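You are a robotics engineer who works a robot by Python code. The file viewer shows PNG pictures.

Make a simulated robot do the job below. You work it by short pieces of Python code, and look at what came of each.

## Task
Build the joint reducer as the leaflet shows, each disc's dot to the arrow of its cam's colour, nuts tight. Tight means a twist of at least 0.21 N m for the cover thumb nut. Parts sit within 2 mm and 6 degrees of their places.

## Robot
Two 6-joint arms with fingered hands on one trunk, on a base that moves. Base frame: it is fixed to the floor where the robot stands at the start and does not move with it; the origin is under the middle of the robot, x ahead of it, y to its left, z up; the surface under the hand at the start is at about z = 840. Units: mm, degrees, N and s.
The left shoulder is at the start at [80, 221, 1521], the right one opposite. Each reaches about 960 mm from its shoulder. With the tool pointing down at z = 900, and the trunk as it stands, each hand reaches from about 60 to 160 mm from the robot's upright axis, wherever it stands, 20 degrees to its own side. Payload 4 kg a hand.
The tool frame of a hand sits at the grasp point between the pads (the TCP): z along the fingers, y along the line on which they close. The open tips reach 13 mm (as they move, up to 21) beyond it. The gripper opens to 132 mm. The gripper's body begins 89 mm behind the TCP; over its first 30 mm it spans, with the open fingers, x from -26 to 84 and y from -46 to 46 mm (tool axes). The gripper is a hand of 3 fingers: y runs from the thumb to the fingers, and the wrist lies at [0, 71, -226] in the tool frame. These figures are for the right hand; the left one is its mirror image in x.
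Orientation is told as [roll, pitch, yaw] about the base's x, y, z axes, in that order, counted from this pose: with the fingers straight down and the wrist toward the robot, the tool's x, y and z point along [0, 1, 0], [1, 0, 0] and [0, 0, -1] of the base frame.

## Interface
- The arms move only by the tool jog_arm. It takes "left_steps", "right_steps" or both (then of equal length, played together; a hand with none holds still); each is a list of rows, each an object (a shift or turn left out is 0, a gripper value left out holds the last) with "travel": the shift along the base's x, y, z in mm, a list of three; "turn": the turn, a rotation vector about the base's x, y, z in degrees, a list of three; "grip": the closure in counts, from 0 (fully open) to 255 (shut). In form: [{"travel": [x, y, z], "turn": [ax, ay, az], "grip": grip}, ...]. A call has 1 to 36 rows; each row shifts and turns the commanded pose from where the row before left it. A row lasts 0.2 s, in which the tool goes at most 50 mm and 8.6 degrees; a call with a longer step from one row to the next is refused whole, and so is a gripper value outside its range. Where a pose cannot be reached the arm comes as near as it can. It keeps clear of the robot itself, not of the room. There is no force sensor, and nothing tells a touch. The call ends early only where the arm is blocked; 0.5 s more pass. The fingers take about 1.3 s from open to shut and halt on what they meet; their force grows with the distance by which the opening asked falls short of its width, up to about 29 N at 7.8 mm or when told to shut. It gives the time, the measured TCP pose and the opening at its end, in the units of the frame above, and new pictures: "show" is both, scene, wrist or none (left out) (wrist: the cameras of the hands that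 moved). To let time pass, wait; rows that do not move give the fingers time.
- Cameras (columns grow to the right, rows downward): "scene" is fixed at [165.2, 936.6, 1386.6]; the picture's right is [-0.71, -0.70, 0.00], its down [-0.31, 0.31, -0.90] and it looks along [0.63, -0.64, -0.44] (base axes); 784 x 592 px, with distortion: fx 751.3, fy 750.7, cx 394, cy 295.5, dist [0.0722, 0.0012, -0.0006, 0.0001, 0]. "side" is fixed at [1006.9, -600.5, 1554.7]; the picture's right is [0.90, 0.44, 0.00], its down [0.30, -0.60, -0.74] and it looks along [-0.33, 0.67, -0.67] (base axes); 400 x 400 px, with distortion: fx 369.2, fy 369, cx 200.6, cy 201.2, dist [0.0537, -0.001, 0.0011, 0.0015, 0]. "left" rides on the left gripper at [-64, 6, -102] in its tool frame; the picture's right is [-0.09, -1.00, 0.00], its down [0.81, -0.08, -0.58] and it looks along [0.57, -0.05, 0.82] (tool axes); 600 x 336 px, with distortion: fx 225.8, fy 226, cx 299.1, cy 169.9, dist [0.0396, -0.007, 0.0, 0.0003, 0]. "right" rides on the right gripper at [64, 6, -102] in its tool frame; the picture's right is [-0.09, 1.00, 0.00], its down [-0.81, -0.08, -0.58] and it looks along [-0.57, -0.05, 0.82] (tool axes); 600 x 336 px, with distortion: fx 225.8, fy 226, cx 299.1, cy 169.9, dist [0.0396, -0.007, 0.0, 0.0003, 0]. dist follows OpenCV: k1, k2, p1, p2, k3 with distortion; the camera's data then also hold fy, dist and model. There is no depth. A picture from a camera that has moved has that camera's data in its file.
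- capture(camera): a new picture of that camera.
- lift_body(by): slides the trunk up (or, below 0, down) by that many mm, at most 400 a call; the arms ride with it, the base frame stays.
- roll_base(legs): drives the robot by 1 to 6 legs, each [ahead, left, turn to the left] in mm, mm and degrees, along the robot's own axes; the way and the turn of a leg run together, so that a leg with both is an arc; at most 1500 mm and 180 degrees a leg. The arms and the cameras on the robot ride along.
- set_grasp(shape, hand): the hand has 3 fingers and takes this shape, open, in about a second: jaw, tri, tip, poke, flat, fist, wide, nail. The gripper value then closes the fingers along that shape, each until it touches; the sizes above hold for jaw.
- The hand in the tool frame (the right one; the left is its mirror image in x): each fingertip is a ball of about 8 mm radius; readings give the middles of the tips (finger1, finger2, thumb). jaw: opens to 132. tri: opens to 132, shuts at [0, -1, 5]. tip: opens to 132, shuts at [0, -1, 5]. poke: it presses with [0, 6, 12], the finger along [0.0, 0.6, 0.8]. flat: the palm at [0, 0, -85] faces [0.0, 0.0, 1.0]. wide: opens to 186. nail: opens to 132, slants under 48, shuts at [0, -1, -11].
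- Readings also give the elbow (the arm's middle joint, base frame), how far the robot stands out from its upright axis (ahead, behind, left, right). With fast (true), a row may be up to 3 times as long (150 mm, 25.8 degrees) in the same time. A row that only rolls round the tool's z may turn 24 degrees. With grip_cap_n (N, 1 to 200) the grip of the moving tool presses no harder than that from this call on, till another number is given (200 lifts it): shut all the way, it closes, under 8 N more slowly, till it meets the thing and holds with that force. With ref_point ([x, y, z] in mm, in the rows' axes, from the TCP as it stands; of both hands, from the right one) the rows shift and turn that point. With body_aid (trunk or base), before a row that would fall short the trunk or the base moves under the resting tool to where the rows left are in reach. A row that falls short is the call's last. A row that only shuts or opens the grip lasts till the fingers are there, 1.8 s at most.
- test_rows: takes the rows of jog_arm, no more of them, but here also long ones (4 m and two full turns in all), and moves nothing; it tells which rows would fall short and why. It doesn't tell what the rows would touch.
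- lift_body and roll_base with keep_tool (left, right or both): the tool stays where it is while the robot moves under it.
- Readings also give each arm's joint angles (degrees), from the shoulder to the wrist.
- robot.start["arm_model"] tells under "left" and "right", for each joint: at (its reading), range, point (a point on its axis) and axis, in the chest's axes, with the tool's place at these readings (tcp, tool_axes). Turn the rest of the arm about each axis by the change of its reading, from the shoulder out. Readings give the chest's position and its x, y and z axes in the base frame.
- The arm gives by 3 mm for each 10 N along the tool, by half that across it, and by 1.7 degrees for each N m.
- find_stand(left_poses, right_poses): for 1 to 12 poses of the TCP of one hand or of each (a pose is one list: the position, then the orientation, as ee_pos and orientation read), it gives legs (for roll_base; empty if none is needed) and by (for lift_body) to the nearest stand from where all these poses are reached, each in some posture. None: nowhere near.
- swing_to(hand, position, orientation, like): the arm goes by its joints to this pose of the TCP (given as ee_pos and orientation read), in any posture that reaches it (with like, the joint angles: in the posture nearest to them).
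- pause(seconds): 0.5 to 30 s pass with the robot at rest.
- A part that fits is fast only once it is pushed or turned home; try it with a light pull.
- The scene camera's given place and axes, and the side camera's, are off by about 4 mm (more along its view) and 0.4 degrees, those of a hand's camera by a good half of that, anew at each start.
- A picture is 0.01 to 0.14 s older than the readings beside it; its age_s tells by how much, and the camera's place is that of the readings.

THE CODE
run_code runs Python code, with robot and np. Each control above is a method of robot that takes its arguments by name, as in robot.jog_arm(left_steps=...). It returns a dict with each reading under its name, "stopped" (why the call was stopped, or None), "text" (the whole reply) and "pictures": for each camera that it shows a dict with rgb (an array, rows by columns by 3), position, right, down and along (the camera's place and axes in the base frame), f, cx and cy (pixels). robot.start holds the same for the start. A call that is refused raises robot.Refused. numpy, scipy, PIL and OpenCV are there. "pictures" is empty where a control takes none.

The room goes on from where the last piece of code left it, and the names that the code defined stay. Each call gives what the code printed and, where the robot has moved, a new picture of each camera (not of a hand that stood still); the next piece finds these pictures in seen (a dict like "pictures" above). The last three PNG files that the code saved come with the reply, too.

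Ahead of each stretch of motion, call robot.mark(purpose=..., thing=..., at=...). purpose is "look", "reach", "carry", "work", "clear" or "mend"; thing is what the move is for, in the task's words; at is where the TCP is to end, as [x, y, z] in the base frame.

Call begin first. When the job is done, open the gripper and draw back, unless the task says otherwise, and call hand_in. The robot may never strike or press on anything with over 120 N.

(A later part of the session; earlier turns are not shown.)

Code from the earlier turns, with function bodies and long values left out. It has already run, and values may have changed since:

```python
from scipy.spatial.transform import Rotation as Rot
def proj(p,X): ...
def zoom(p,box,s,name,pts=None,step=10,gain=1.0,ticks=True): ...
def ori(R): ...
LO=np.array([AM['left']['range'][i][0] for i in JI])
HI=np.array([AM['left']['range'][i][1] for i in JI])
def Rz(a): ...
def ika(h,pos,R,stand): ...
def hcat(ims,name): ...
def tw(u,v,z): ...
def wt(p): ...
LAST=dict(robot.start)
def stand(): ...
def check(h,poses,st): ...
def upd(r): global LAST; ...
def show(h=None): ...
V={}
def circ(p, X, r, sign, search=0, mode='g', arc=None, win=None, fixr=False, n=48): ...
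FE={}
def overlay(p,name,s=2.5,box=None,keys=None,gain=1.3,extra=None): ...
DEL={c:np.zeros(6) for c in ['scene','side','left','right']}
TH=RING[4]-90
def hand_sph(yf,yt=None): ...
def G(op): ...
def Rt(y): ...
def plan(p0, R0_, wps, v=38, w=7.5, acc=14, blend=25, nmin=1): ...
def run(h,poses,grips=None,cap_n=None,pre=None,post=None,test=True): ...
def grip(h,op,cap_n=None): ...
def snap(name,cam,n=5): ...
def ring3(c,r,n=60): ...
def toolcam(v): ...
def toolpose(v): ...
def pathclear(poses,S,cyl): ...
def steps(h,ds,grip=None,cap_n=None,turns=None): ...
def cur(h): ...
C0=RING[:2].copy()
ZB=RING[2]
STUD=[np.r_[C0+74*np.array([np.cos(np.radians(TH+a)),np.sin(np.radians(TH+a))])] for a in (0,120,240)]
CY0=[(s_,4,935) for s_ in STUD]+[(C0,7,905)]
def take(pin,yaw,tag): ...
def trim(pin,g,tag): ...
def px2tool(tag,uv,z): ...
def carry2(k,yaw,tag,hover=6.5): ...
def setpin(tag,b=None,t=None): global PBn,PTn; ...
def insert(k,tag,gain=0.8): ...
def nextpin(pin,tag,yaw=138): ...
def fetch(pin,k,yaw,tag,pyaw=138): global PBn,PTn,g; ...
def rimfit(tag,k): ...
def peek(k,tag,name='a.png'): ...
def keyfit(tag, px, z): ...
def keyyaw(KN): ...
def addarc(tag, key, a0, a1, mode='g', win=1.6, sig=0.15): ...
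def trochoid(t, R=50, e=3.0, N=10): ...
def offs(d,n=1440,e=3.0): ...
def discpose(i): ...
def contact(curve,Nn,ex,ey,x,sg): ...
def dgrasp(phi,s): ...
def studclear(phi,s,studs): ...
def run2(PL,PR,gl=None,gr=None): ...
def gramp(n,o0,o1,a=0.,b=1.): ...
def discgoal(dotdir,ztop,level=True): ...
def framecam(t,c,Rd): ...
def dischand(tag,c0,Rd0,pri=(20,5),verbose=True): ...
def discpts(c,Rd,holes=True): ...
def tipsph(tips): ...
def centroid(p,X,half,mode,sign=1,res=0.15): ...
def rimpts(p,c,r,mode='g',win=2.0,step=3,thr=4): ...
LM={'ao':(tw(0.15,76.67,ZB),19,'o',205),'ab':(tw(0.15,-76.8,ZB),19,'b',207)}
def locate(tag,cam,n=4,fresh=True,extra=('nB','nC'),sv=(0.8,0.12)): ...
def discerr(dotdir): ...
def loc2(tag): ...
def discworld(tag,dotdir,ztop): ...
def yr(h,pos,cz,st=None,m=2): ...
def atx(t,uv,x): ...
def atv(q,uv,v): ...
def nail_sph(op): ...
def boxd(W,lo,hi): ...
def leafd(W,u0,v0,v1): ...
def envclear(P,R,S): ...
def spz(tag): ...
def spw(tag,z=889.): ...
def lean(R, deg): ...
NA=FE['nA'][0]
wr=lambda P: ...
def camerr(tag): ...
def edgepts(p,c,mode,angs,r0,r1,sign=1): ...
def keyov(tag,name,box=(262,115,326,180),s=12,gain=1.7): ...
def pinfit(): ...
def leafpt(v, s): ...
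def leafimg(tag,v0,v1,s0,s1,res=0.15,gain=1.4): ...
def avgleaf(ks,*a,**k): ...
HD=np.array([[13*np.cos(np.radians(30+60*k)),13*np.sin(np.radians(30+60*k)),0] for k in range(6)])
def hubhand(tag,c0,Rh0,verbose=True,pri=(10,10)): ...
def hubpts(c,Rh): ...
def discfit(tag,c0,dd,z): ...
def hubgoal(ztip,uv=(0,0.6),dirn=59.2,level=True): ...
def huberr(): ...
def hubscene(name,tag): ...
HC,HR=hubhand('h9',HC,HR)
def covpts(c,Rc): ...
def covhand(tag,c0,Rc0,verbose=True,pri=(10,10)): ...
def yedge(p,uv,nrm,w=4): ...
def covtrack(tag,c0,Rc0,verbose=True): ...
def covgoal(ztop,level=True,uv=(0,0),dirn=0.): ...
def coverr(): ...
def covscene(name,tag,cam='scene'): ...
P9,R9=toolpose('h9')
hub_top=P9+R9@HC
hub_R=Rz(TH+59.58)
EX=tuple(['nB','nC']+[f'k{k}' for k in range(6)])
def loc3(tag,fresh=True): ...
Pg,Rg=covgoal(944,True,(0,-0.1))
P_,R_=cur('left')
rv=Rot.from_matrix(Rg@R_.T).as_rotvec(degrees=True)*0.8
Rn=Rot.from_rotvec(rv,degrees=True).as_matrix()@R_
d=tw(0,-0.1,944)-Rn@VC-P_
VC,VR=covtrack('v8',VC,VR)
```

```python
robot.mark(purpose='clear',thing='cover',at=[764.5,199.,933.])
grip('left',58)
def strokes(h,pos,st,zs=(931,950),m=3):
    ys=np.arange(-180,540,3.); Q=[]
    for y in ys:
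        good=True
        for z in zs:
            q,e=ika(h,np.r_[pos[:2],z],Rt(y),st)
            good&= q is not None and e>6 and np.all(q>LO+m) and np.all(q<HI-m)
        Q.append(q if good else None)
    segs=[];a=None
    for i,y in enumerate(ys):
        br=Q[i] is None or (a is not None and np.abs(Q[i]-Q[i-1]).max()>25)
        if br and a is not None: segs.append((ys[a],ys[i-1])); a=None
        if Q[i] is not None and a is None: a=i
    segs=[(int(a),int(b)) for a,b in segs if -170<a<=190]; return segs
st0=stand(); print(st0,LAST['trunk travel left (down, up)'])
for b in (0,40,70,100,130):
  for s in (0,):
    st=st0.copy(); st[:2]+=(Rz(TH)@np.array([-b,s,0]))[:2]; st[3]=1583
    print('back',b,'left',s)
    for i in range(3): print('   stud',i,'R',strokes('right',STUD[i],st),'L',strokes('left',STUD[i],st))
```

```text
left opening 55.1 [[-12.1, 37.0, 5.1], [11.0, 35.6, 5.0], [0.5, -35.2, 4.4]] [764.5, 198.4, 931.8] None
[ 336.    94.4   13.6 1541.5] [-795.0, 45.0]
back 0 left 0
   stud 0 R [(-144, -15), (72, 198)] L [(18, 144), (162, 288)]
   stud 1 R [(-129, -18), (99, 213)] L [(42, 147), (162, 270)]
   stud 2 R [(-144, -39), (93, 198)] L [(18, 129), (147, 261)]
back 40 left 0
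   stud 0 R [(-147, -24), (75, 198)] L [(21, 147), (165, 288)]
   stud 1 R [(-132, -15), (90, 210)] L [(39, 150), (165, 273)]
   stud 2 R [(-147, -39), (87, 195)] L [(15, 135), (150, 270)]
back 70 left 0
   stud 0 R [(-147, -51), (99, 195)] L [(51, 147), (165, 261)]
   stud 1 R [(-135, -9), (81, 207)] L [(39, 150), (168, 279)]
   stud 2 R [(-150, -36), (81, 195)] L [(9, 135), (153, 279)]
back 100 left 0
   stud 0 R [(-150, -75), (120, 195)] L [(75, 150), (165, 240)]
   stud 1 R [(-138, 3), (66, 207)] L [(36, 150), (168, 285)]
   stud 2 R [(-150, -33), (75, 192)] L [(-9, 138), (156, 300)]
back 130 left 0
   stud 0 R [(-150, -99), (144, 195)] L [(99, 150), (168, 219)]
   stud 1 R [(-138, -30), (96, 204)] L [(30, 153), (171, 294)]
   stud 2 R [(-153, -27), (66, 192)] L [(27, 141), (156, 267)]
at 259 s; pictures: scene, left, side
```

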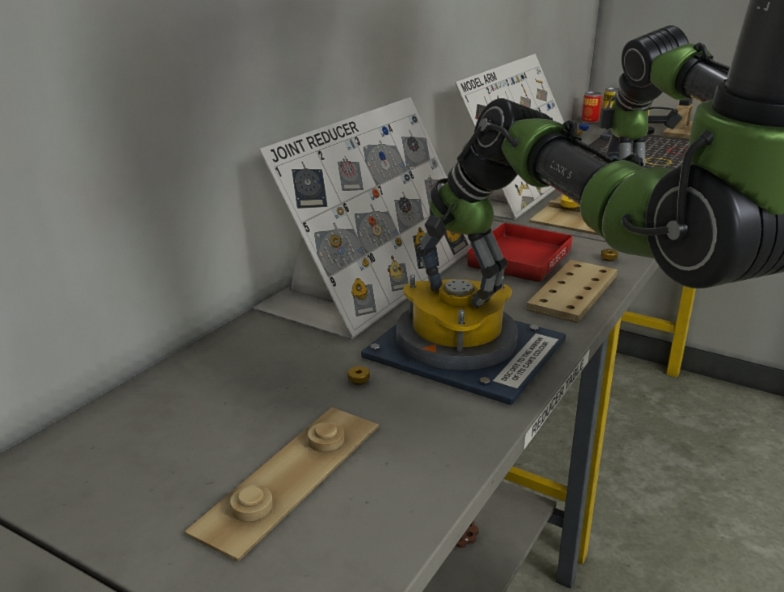

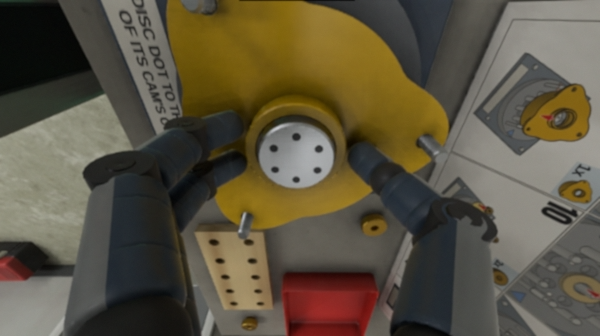

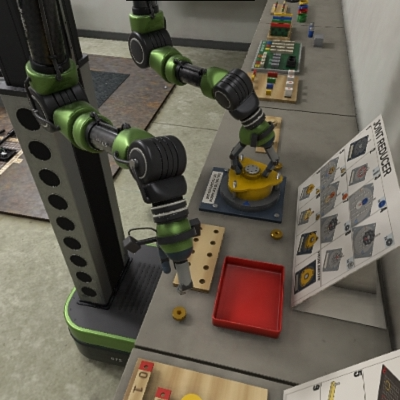

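```python
upd(robot.lift_body(by=42)); show()
NC=FE['nC'][0]; NB=FE['nB'][0]; print(wt(NC),wt(NB),wt(NA),{k:wt(v[0]).round(0).tolist() for k,v in LM.items()})
Pl,Rl=cur('left'); Pr,Rr=cur('right')
RgL=Rt(-95); PhL=NC-RgL@np.array([0,1.3,0]); PhL[2]=878
PL=plan(Pl,Rl,[(np.r_[PhL[:2],Pl[2]-12],Rt(-118)),(PhL,RgL)],blend=35,v=36)
RgR=Rt(128); PhR=NA-RgR@np.array([0,1.3,0]); PhR[2]=878
PR=plan(Pr,Rr,[(PhR,RgR)],v=24,acc=8)
CYA=CY0[:3]+[(C0,20.5,937.2),(C0,27,930.3),(C0,63,916.6),(C0,86,873.2)]+[(s_,14,916.6) for s_ in STUD]
print(len(PL),check('left',PL,stand()),check('right',PR,stand()),pathclear(PL,hand_sph(30),CYA).round(0))
robot.mark(purpose='reach',thing='cover thumb nut',at=[float(PhL[0]),float(PhL[1]),856.])
run2(PL,PR,gramp(len(PL),55,36,0.1,0.6),None)
snap('n1','left'); snap('n2','right')
def nutfit(tag,X,z=None):
    p=V[tag]; o=circ(p,X,4.2,-1,search=4,mode='g',win=1.5); P_,R_=toolpose(tag); c=R_.T@(o[0]-P_)
    o2=circ(p,o[0],14.3,1,mode='y',win=1.5); print(tag,'hole',o[0].round(2),round(o[1],2),o[3],'in tool',c.round(2),'outer',(R_.T@(o2[0]-P_)).round(2),round(o2[1],2),o2[3]); return c
cL=nutfit('n1',NC); cR=nutfit('n2',NA)
hcat([zoom(V['n1'],(260,95,335,165),11,None,gain=1.5),zoom(V['n2'],(260,95,335,165),11,None,gain=1.5)],'a.png')
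```

```text
left [763.4, 199.0, 971.3] [0.1, -0.6, -172.0] open 56.9 [[-11.5, 36.8, 6.0], [11.6, 36.6, 6.1], [-0.7, -38.2, 4.1]] [-36.5, -2.9, 0.0, 98.0, -21.6, -61.6, -144.5]
right [772.2, -238.7, 1018.5] [0.1, -0.3, 138.4] open 36.5 [[11.6, 26.6, 4.9], [-12.2, 25.5, 5.2], [0.4, -27.0, 4.3]] [33.8, -16.9, 0.0, 118.9, -15.0, -65.0, -156.9]
t 260.7 stop None base [336.0, 94.4, 13.6] chest [338.6, 96.7, 1581.2]
[ 67.97796953 150.92643477 853.86611032] [  90.19405152 -149.88771896  853.85942339] [ -92.64987986 -427.92826469  853.86363279] {'ao': [0.0, 77.0, 873.0], 'ab': [0.0, -77.0, 873.0], 'bb0': [85.0, 85.0, 856.0], 'bb1': [-85.0, 85.0, 856.0], 'bb2': [-85.0, -85.0, 856.0], 'bb3': [85.0, -85.0, 856.0]}
16 ................ .......... [22. 22. 22. 22. 22. 21. 21. 20. 20. 20. 19. 19. 19. 19. 18. 18. 19. 21. 21. 23. 25. 28. 30. 33. 35. 35. 35. 35. 36. 37. 38. 40. 42. 45. 47. 50. 53. 56. 60.
 64. 64. 65. 67. 68. 65. 63. 59. 57. 55. 53. 49. 46. 44. 41. 39. 37. 36. 35. 34. 34.]
left [794.5 364.6 875.4] err [ 0.4  0.6 -2.6] [0.0, 0.1, -81.6] 37.1 1581.2
right [ 770.1 -236.2  878.6] err [-3.1  2.2  0.6] [-0.2, 0.2, 141.4] 36.5 1581.2
n1 hole [794.53 362.84 853.87] 4.75 0.7083333333333334 in tool [ 1.21  2.53 22.81] outer [ 0.58  2.57 22.81] 14.56 1.0
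n2 hole [ 771.24 -238.53  853.86] 4.61 0.7083333333333334 in tool [ 2.74 -0.18 24.12] outer [ 2.99 -0.49 24.12] 14.52 0.9583333333333334
at 264 s; pictures: scene, right, left, side, a.png
```

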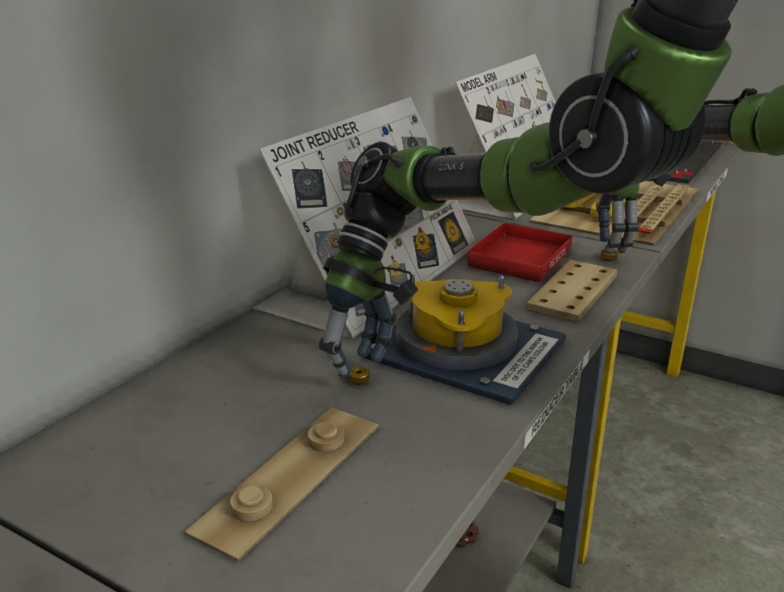

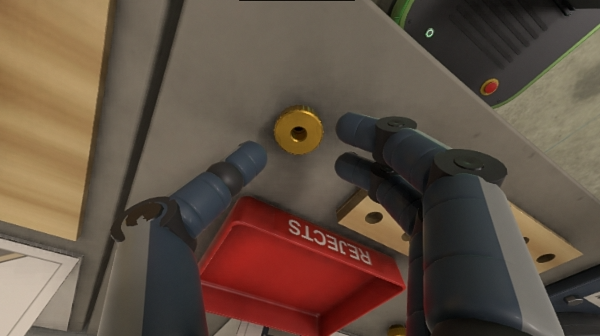

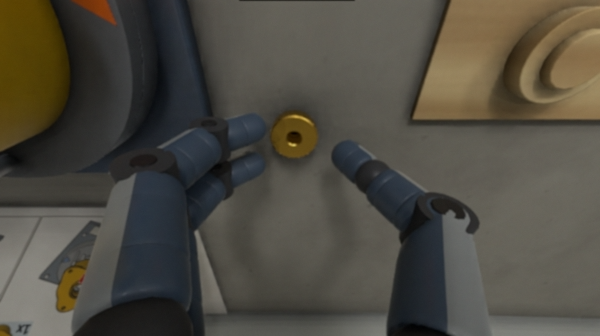

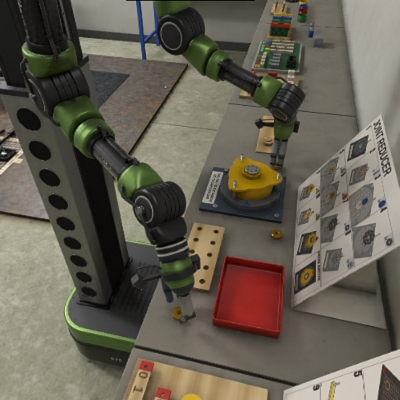

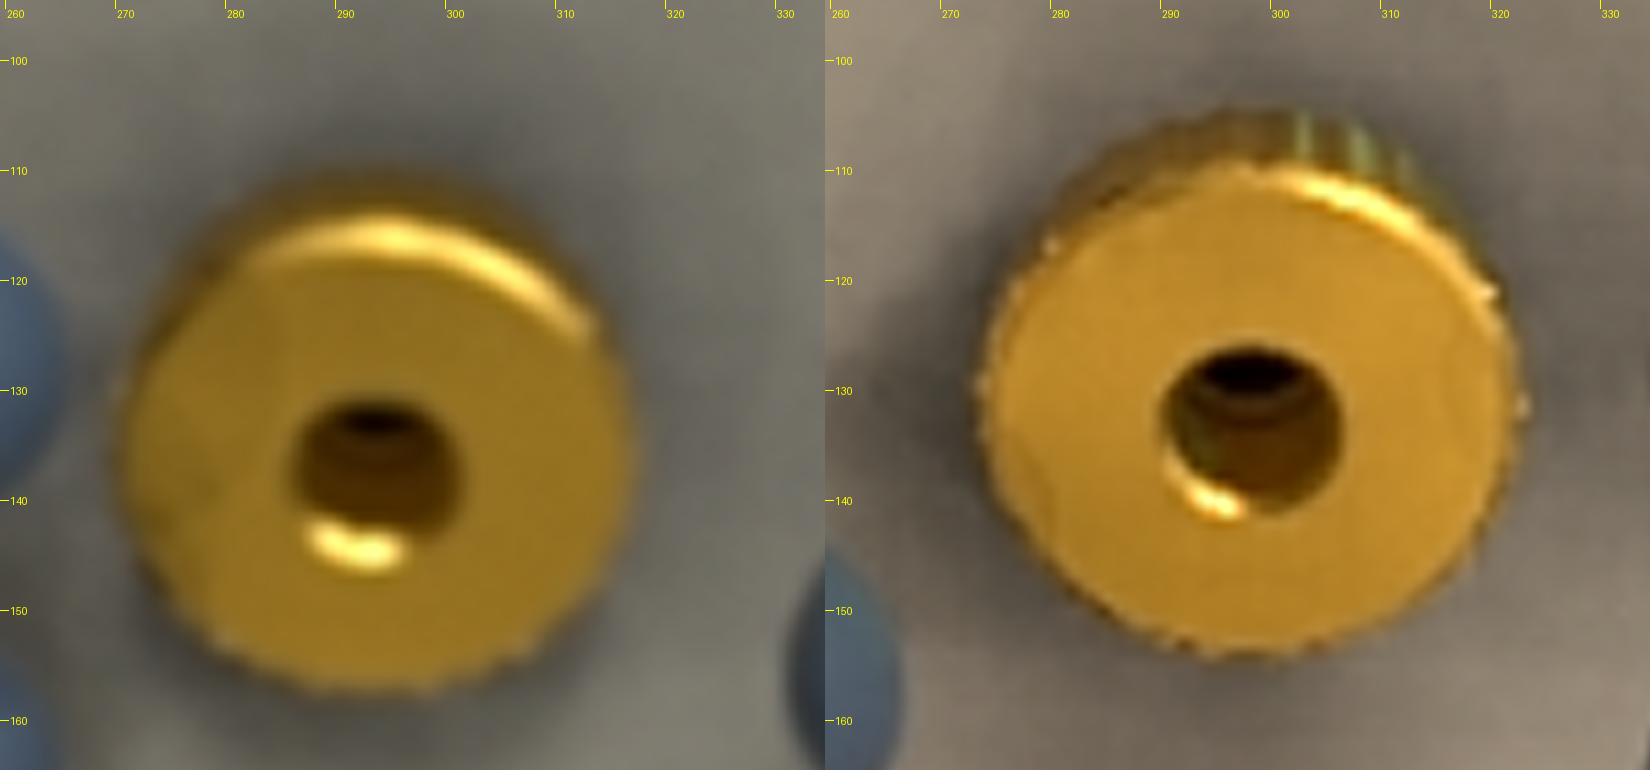

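```python
a=zoom(V['n1'],(150,60,450,300),3,None,gain=1.4,step=50); b=zoom(V['n2'],(150,60,450,300),3,None,gain=1.4,step=50); hcat([a,b],'hh.png')
snap('sc40','scene',6); zoom(V['sc40'],(0,0,784,592),1.6,'sc.png',gain=1.4,step=50)
snap('sd40','side',6); zoom(V['sd40'],(0,0,400,400),2.5,'sd.png',gain=1.4,step=50)
print(cur('left'),cur('right'))
```

```text
(array([794.5, 364.6, 875.4]), array([[ 0.98927233,  0.14608281, -0.00025496],
       [ 0.14608303, -0.98927083,  0.00172661],
       [-0.        , -0.00174533, -0.99999848]])) (array([ 770.1, -236.2,  878.6]), array([[-0.62386627, -0.78151571,  0.00490575],
       [-0.78152331,  0.6238758 ,  0.00055028],
       [-0.00349063, -0.00349065, -0.99998782]]))
at 264 s; pictures: hh.png, sc.png, sd.png
```

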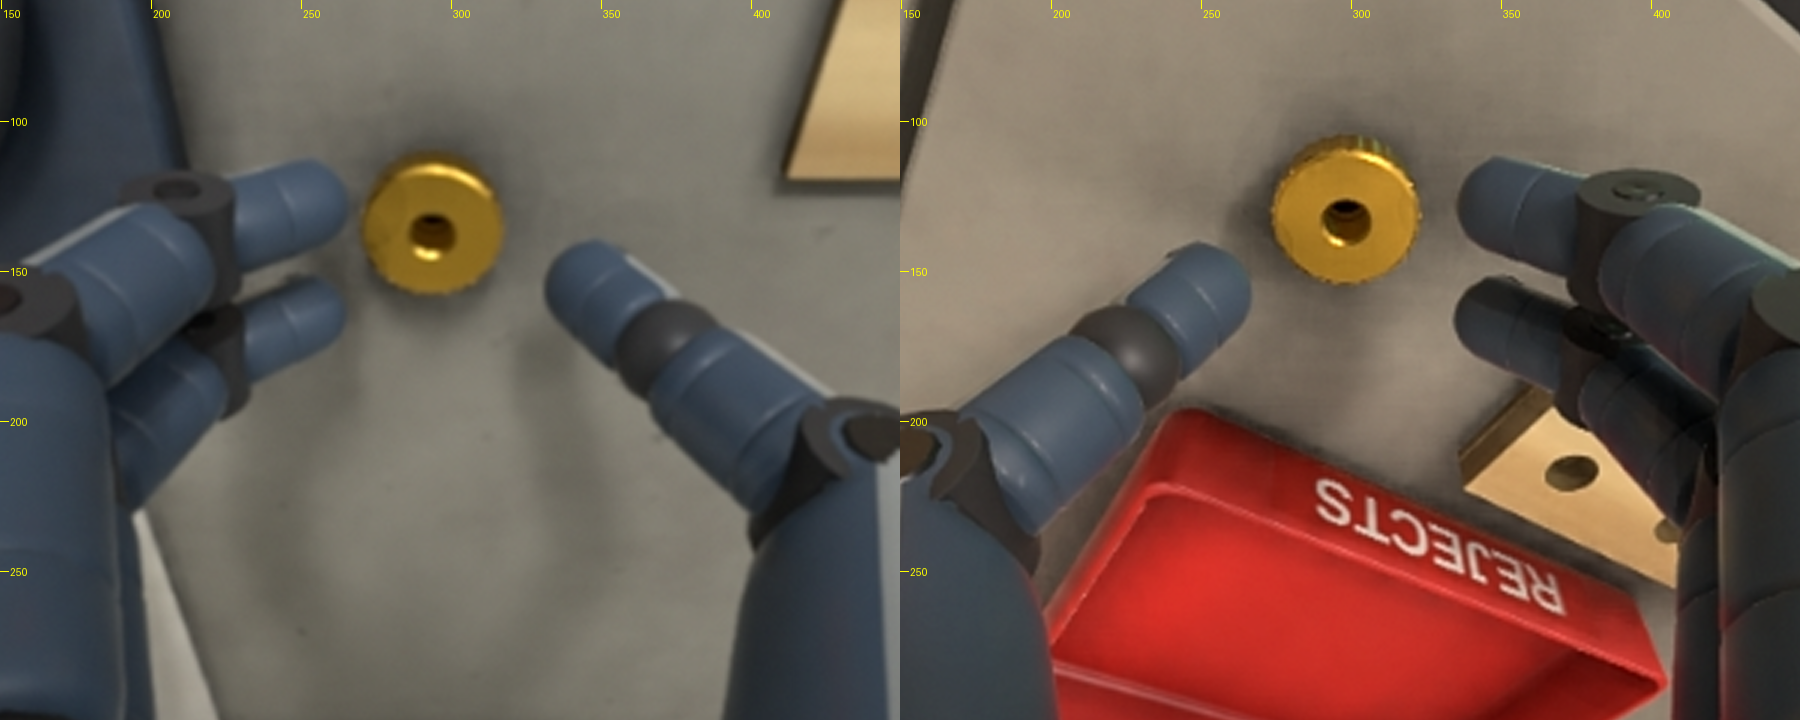

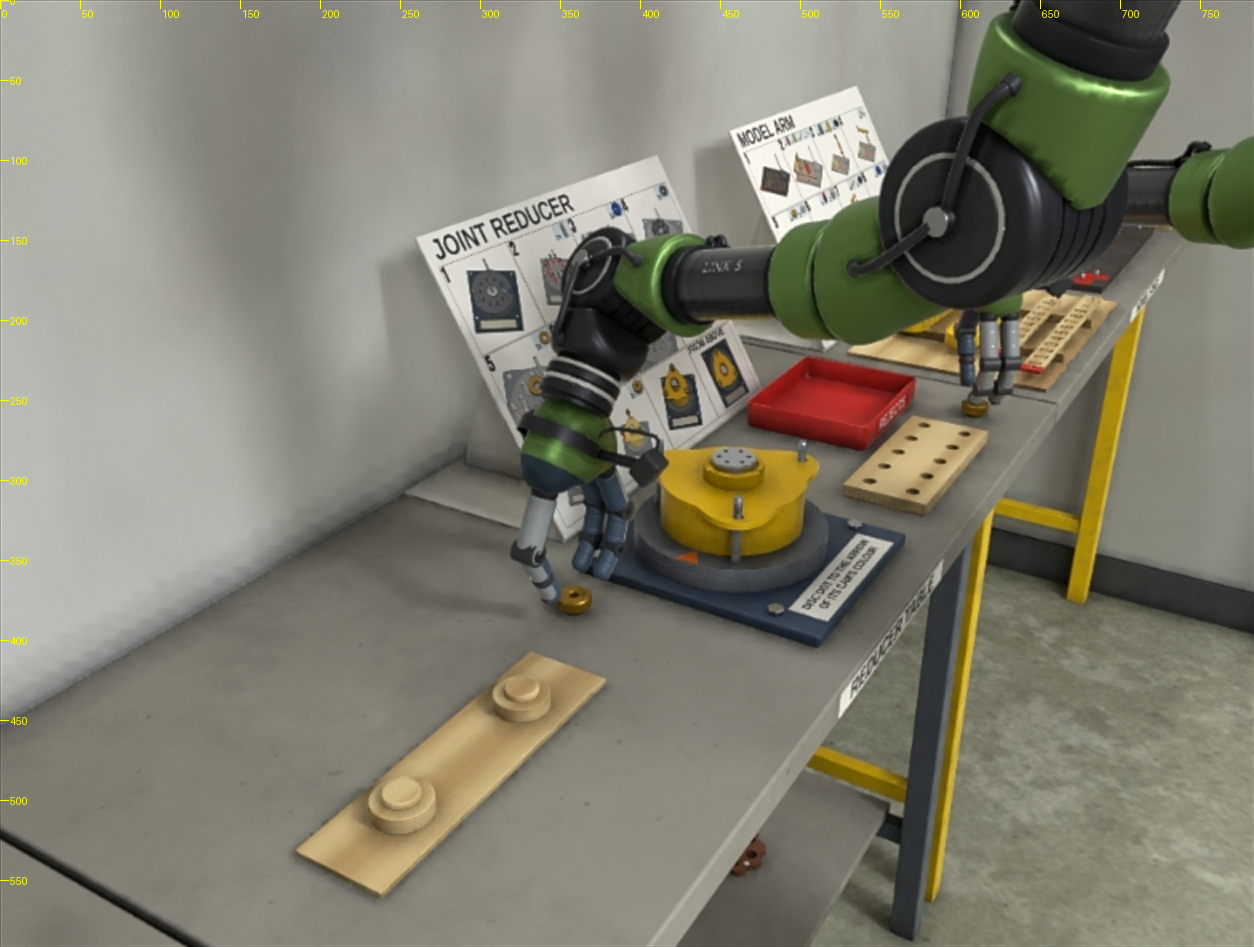

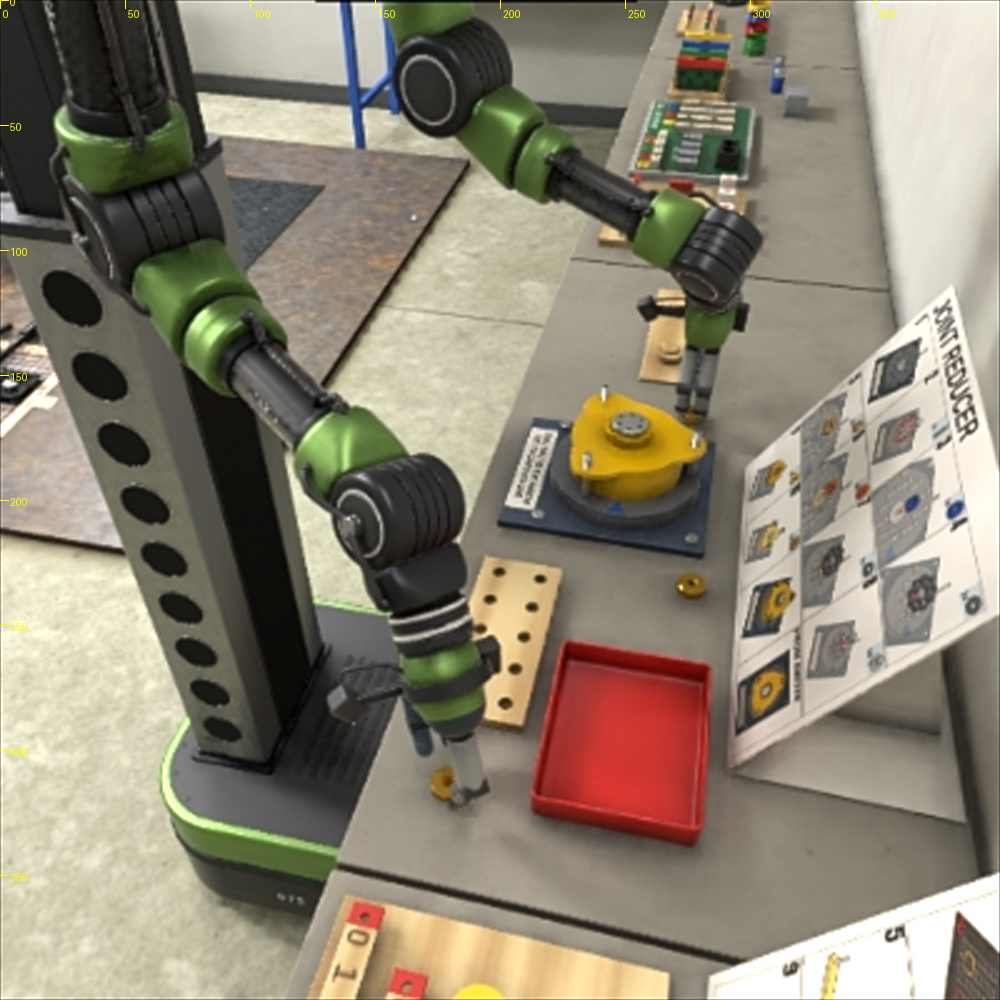

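```python
pL,RL=cur('left'); pR,RR=cur('right')
dL=RL@(np.array([0.9,2.55,22.8])-np.array([0,1.3,2.2])); dR=RR@(np.array([2.8,-0.3,24.1])-np.array([0,1.3,2.2]))
print(dL,dR)
robot.mark(purpose='reach',thing='thumb nut',at=[float(x) for x in pL+dL])
fr=np.array([0.25,0.35,0.25,0.15]); 
def lin(p,R,d,fr):
    out=[(p,R)]
    for s in np.cumsum(fr): out.append((p+d*s,R))
    return out
run2(lin(pL,RL,dL,fr),lin(pR,RR,dR,fr))
snap('n3','left',6); snap('n4','right',6)
for t,X in(('n3',NC),('n4',NA)):
    nutfit(t,X)
a=zoom(V['n3'],(200,80,400,240),4.5,None,gain=1.4,step=50); b=zoom(V['n4'],(200,80,400,240),4.5,None,gain=1.4,step=50); hcat([a,b],'hh.png'); show()
```

```text
[  1.06769637  -1.06954574 -20.60215028] [ -0.38896461  -3.17441536 -21.90392188]
left [795.6 363.2 858.2] err [ 0.  -0.3  3.4] [0.0, 0.2, -81.6] 37.1 1581.2
right [ 772.4 -239.8  855.7] err [ 2.7 -0.4 -1. ] [-0.1, 0.1, 141.4] 36.5 1581.2
n3 hole [794.66 363.35 853.87] 4.35 0.6875 in tool [-1.82  0.41  2.43] outer [-1.68  0.36  2.43] 14.38 0.8958333333333334
n4 hole [ 773.21 -237.39  853.86] 5.18 0.7708333333333334 in tool [-1.38  2.18  2.58] outer [-0.67  2.35  2.58] 14.57 0.9791666666666666
left [795.6, 363.2, 858.2] [0.0, 0.2, -81.6] open 37.1 [[-11.4, 26.2, 4.7], [11.6, 26.0, 5.6], [0.2, -27.2, 4.4]] [-18.6, 15.0, 0.0, 56.2, -39.2, -83.8, -67.9]
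right [772.4, -239.8, 855.7] [-0.1, 0.1, 141.4] open 36.5 [[11.6, 26.6, 4.9], [-12.2, 25.5, 5.2], [0.4, -27.0, 4.3]] [35.1, -13.8, 0.0, 88.5, -18.3, -37.2, -152.0]
t 265.4 stop None base [336.0, 94.4, 13.6] chest [339.0, 97.0, 1581.2]
at 265 s; pictures: scene, right, left, side, hh.png
```

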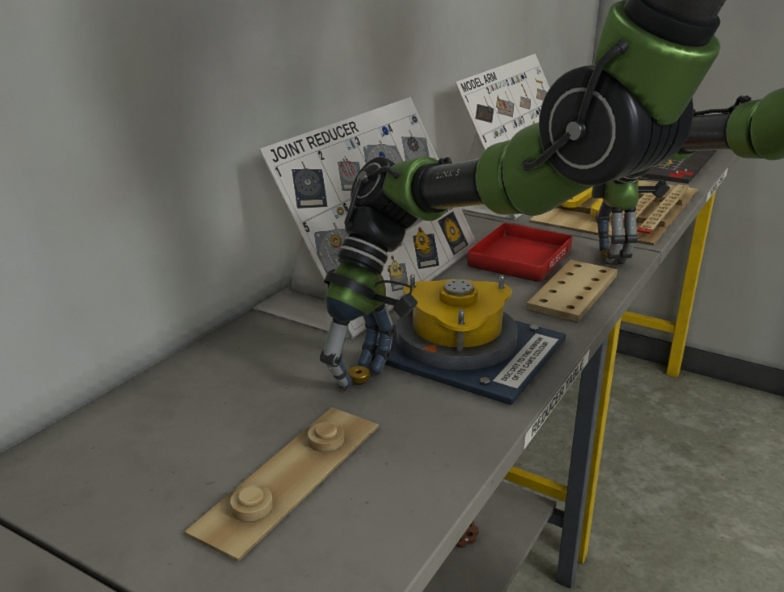

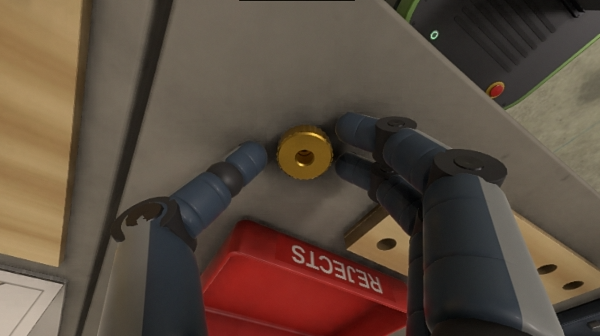

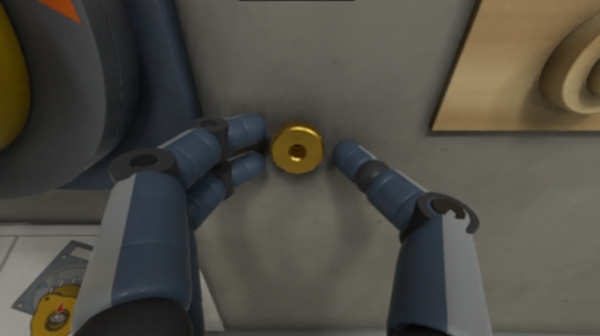

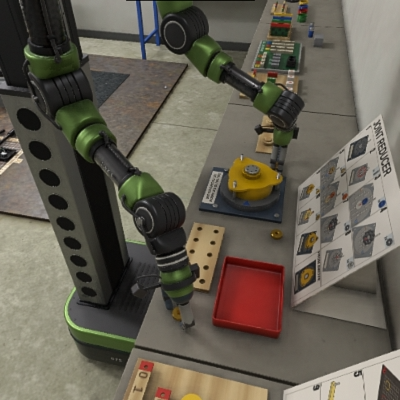

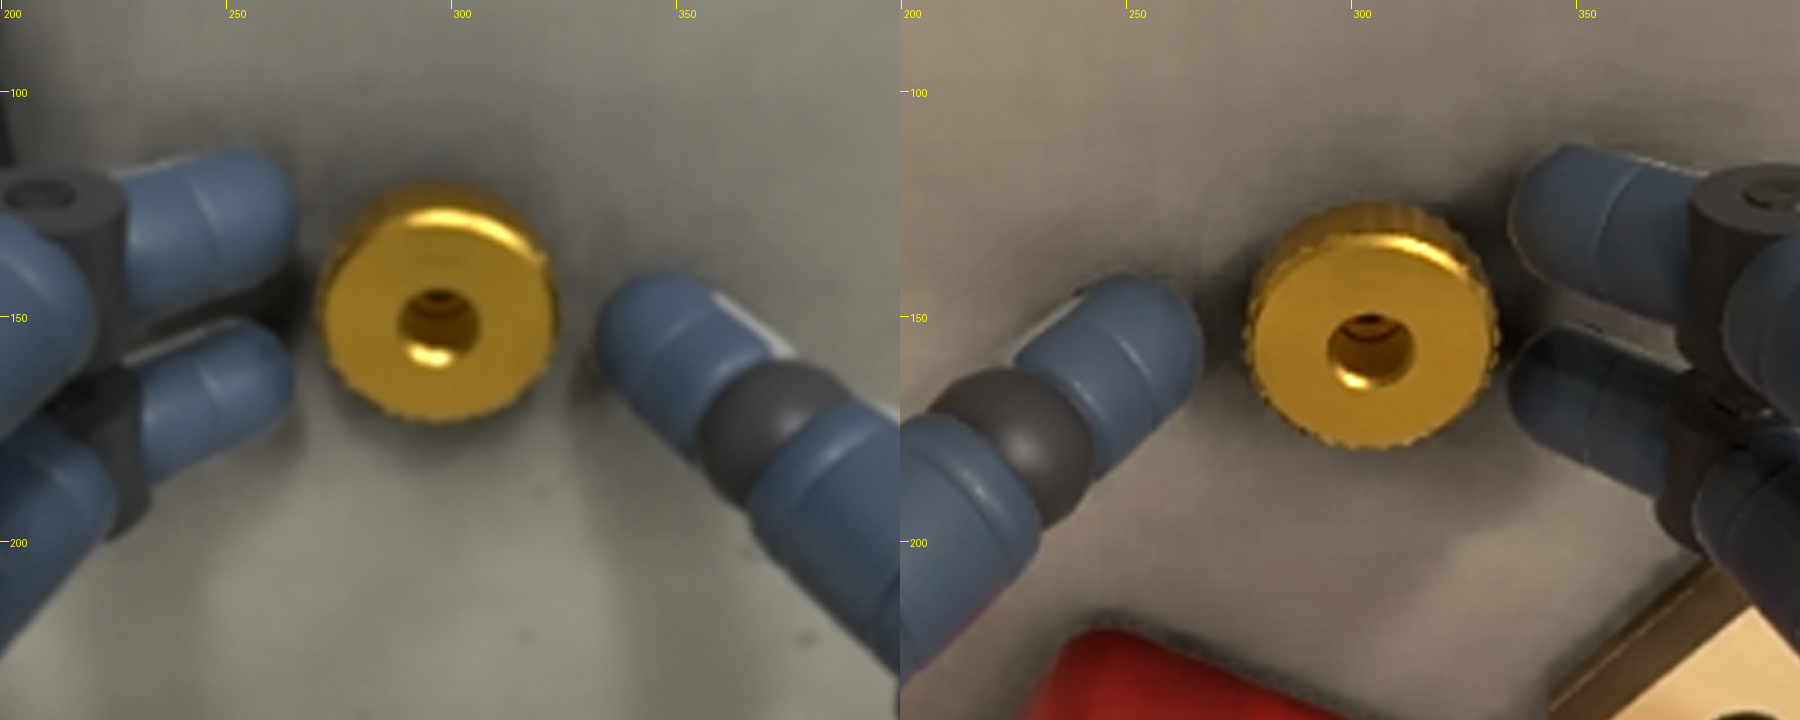

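```python
r=robot.capture(camera='left'); print(r['text'][:900])
print(toolpose('n3')[0],toolpose('n4')[0], DEL)
def nutfree(tag,c0=(0,1.3,2.5),R=14.55,verbose=True):
    # outer radius as a function of assumed height -> height
    t=toolcam(tag); out=[]
    P_,R_=toolpose(tag)
    o=circ(V[tag],P_+R_@np.array(c0),14.4,1,search=2,mode='y',win=1.5,n=96)
    return R_.T@(o[0]-P_),o[1],o[2],o[3]
for t in('n1','n2'): print(t,nutfree(t,(1.5,1,23.4)))
for t in('n3','n4'): print(t,nutfree(t,(-1,1,2.5)))
ims=[]
for t in('n3','n4'):
    P_,R_=toolpose(t); c,r_,_,_=nutfree(t,(-1,1,2.5)); X=P_+R_@c
    ims.append(zoom(V[t],(255,110,345,195),10,None,gain=1.4,pts=proj(V[t],np.vstack([ring3(X,r_,40),ring3(X,5,20)]))))
hcat(ims,'hh.png')
```

```text
taken
[796.40060563 364.00858093 856.28879131] [ 774.04599725 -239.82407525  856.44861371] {'scene': array([ 1.1561328 ,  3.95730627, -1.55727308,  0.16182179, -0.20697895, -0.04011023]), 'side': array([-0.24939249, -0.59860429,  3.15636056,  0.12132977,  0.24358181,  0.15431324]), 'left': array([ 0.91981504,  0.61637738, -0.30658134,  0.10882304,  0.03711215,  0.2002398 ]), 'right': array([-1.08962047, -0.01013751,  3.32615647, -0.20615616, -0.26554902, -0.21013002])}
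n1 (array([ 0.89482571,  2.56396309, 23.39851762]), 14.630955272322824, 0.15668407019754382, np.float64(1.0))
n2 (array([ 3.33450179, -0.45634528, 23.40133146]), 14.442773218549569, 0.11532448154621149, np.float64(0.9583333333333334))
n3 (array([-1.63571841,  0.36946791,  2.50295598]), 14.385430781441755, 0.12592554200580597, np.float64(0.875))
n4 (array([-0.6032168 ,  2.35439201,  2.49636812]), 14.560104003159049, 0.14173480133326627, np.float64(0.9583333333333334))
at 265 s; pictures: hh.png
```

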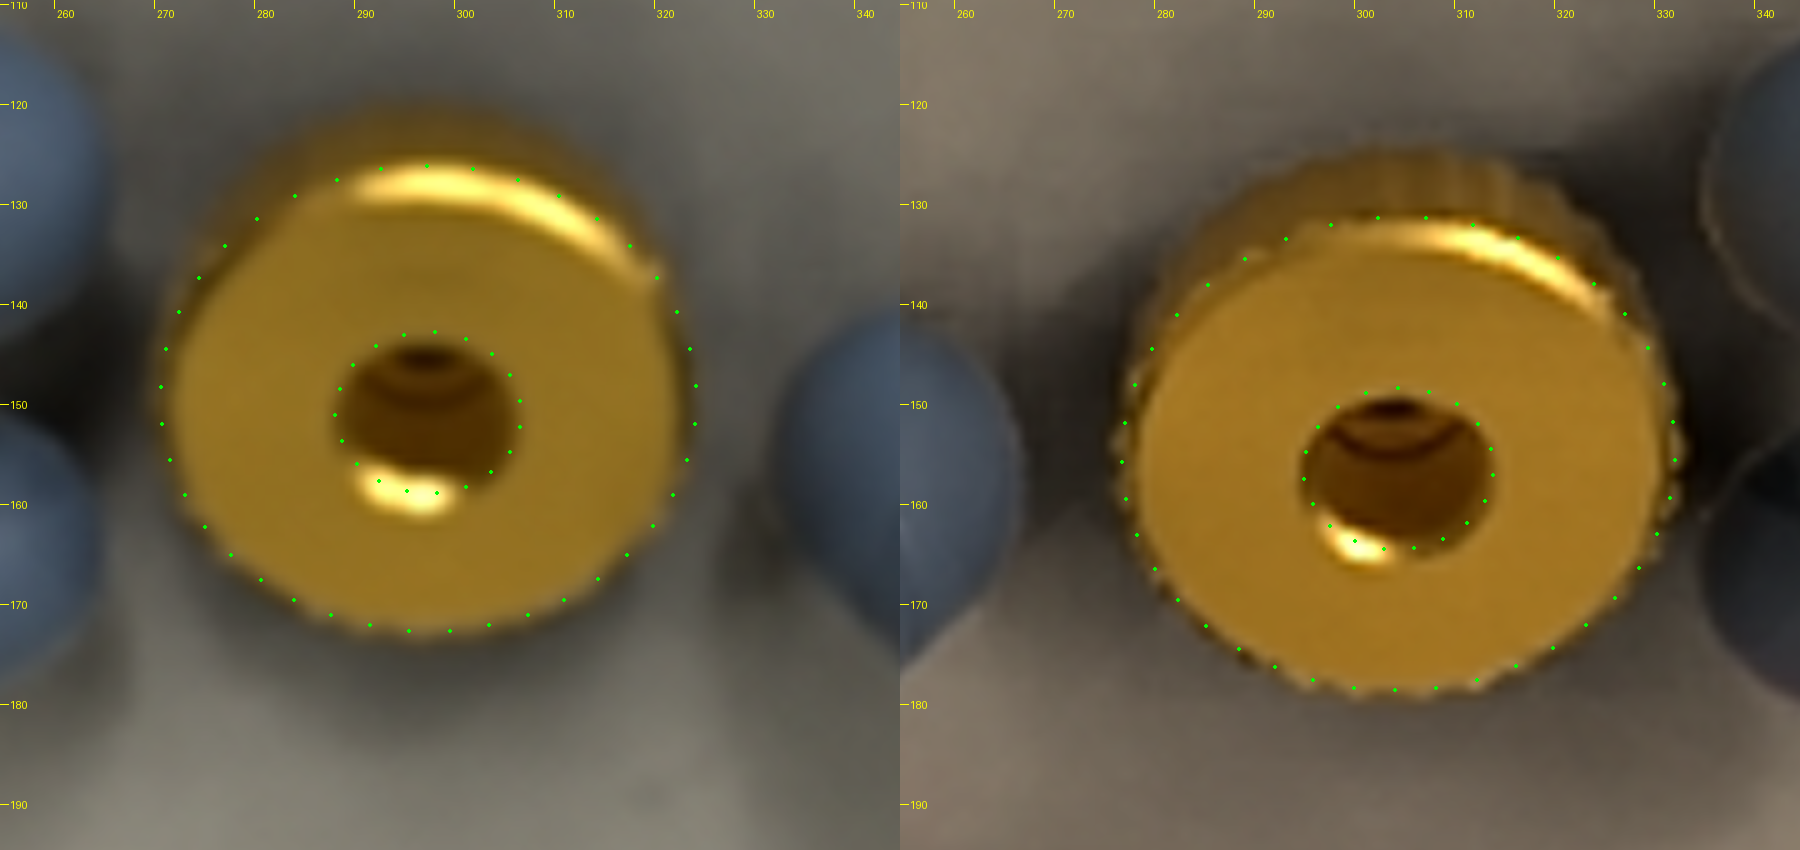

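```python
pL,RL=cur('left'); pR,RR=cur('right')
dL=RL@np.array([-0.6,-0.7,1.5]); 
robot.mark(purpose='reach',thing='thumb nut',at=[float(x) for x in pL+dL])
g=int(G(8))
upd(robot.jog_arm(left_steps=[{'travel':[float(x) for x in dL]},{'grip':g}],right_steps=[{'travel':[0,0,0]},{'grip':g}],grip_cap_n=12))
show()
snap('n5','left',6); snap('n6','right',6)
ims=[]
for t in('n5','n6'):
    P_,R_=toolpose(t); o=nutfree(t,(0,1,2.5)); c,r_=o[:2]; X=P_+R_@c; print(t,o,P_)
    ims.append(zoom(V[t],(235,95,365,210),7,None,gain=1.4,pts=proj(V[t],np.vstack([ring3(X,r_,40),ring3(X,5,20)]))))
hcat(ims,'hh.png')
```

```text
left [794.2, 364.3, 855.1] [0.0, 0.2, -81.6] open 24.8 [[-12.1, 20.7, 5.3], [12.1, 19.1, 4.3], [-0.1, -18.1, 3.1]] [-18.5, 14.9, 0.0, 56.0, -39.2, -83.6, -67.7]
right [772.3, -239.9, 855.8] [-0.1, 0.2, 141.4] open 23.8 [[11.6, 17.4, 4.7], [-12.0, 19.4, 5.3], [0.8, -17.7, 2.6]] [35.2, -13.8, 0.0, 88.6, -18.2, -37.1, -152.0]
t 266.6 stop None base [336.0, 94.4, 13.6] chest [339.3, 96.8, 1581.9]
n5 (array([0.35615405, 2.30033505, 2.49848956]), 14.777067483282728, 0.14568712413748086, np.float64(0.6875)) [795.10227538 364.93061653 855.59949281]
n6 (array([-1.15520695,  2.88437326,  2.49772268]), 14.64520961833185, 0.14348364535578084, np.float64(0.7291666666666666)) [ 773.89137133 -239.96843692  856.54849901]
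at 267 s; pictures: scene, right, left, side, hh.png
```

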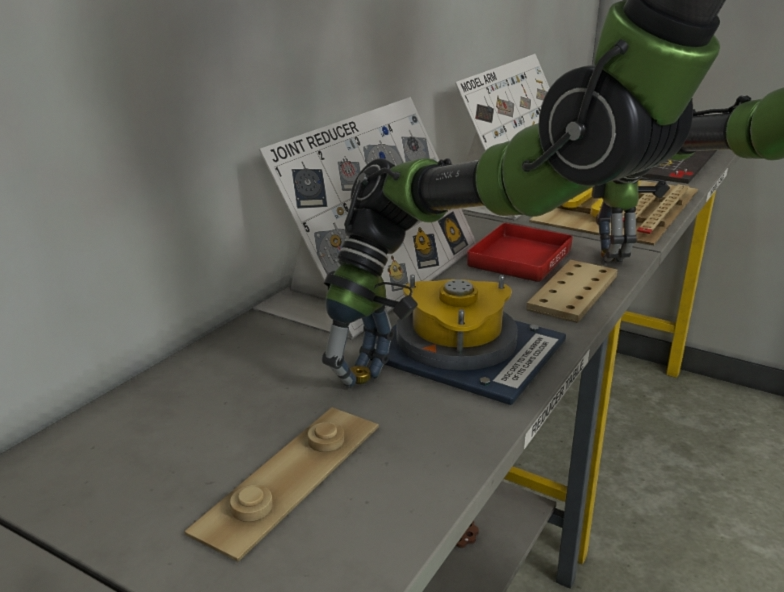

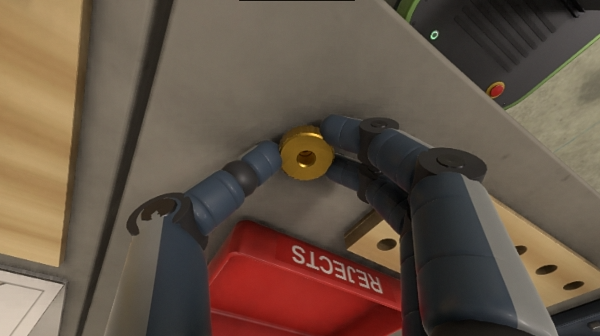

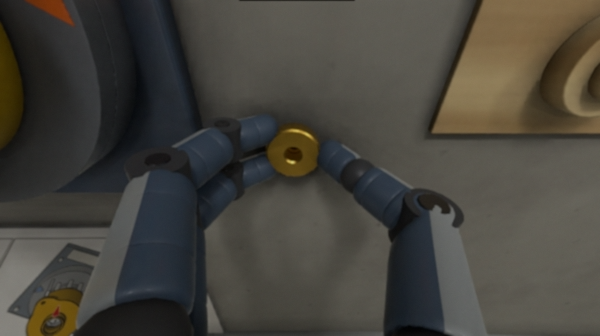

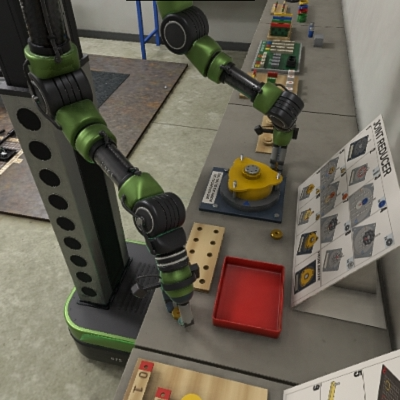

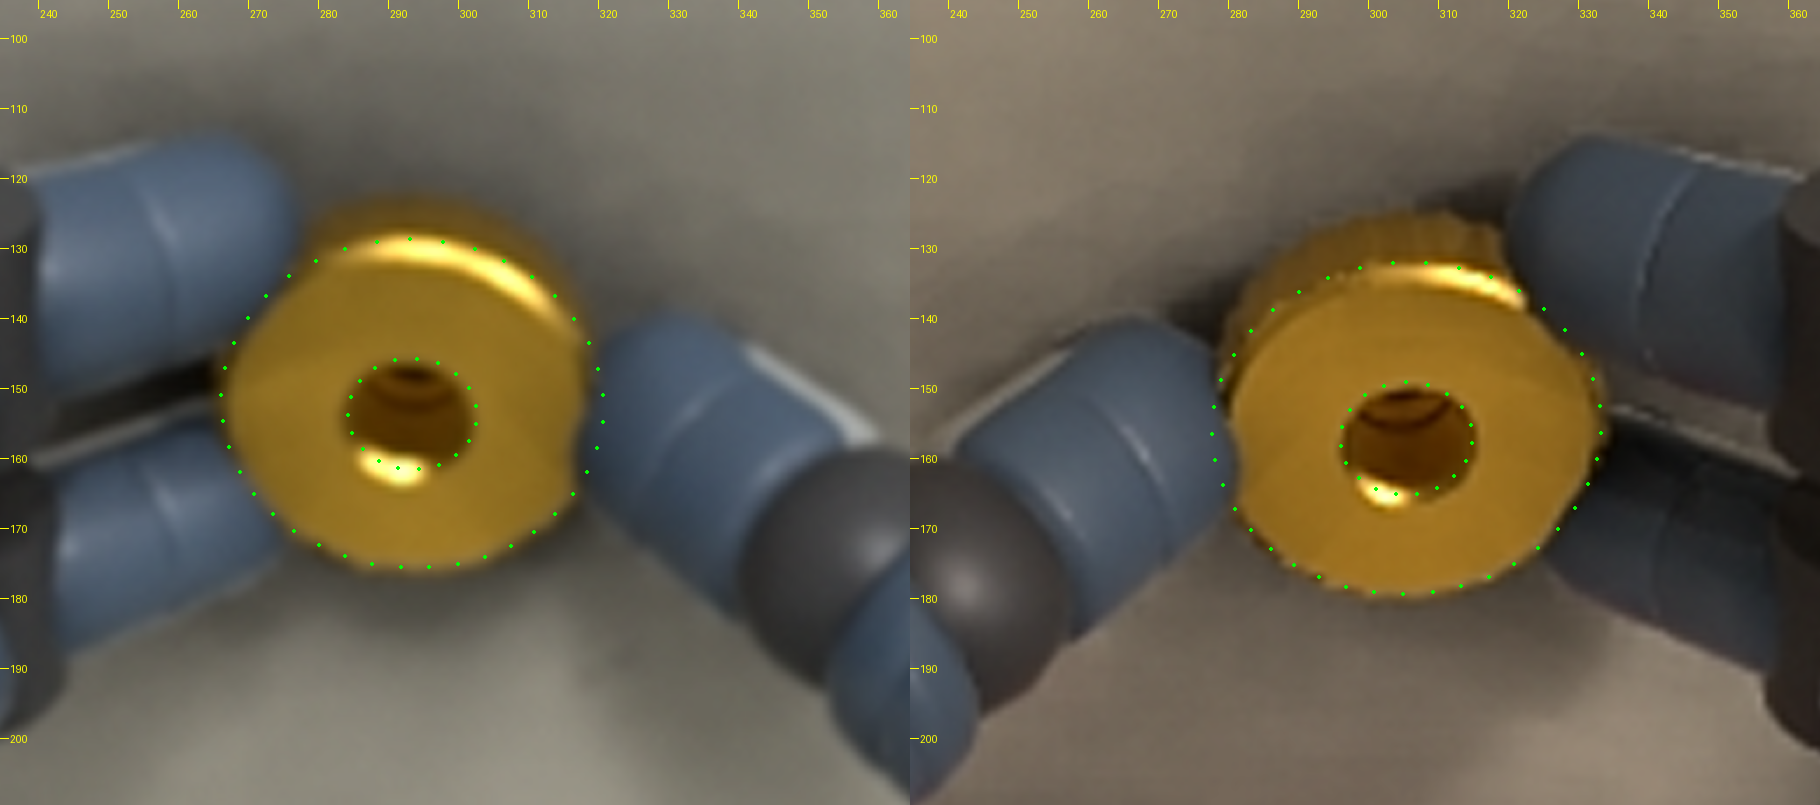

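```python
pL,RL=cur('left')
NL=np.array([-0.5,2.2,1.0])  # nut top centre in left tool
R1=Rt(266); tgt=np.r_[STUD[1],943+14]-R1@NL
wps=[(pL+[0,0,45],None),(np.r_[pL[:2]*0.75+tgt[:2]*0.25,965],R1),(np.r_[tgt[:2]*0.8+pL[:2]*0.2,972],R1),(tgt,R1)]
poses=plan(pL,RL,wps,v=32,acc=11,blend=30)
S=np.vstack([tipsph(LAST['left_fingertips']),[[NL[0]+10*np.cos(a),NL[1]+10*np.sin(a),NL[2]+10,5] for a in np.radians(np.arange(0,360,30))],[[NL[0],NL[1],NL[2]+10,4]]])
print(len(poses),check('left',poses,stand()),pathclear(poses,S,CYA).round(0))
robot.mark(purpose='carry',thing='thumb nut',at=[float(x) for x in tgt])
run('left',poses)
loc3('n7')
o=nutfree('n7',(0,2,1.0)); print(o); P_,R_=toolpose('n7'); X=P_+R_@o[0]; print('nut',X,'stud',STUD[1],'d',X[:2]-STUD[1],P_,ori(R_))
overlay(V['n7'],'ov.png',3,keys=EX,extra=[('n',X,o[1]),('s',np.r_[STUD[1],916.6],4),('s',np.r_[STUD[0],935.1],3),('s',np.r_[STUD[2],935.1],3)])
```

```text
11 ........... [35. 35. 35. 35. 36. 37. 38. 39. 42. 44. 48. 52. 52. 51. 51. 51. 52. 53. 54. 55. 53. 51. 49. 49. 45. 40. 35. 31. 27. 23. 21. 18. 15. 13. 12. 10.  9.  9.  9.
  8.]
left at [713.3 255.8 960.3] err [ 0.88 -0.34  2.3 ] rot [-0.   0.  -0.1] open 22.5 chest 1581.4 t 269.2
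locate ['bb0', 'bb1', 'bb2', 'nB'] rim 54 inl 34 dv [-0.74 -0.61 -0.13  0.03  0.07 -0.01] lm res 0.51
locate ['bb0', 'bb1', 'bb2', 'nB'] rim 53 inl 34 dv [-0.56 -0.6  -0.14  0.03  0.14 -0.03] lm res 0.31
(array([-0.88872208,  1.84867883,  1.00414237]), 14.196559651062026, 0.1350572610986317, np.float64(0.5729166666666666))
nut [711.76634026 253.68006421 959.94020979] stud [712.28197419 253.88944588] d [-0.51563392 -0.20938167] [712.34947891 255.65050222 960.93673658] [ -0.28393058  -0.09910543 -80.70671372]
at 269 s; pictures: scene, left, side, ov.png
```

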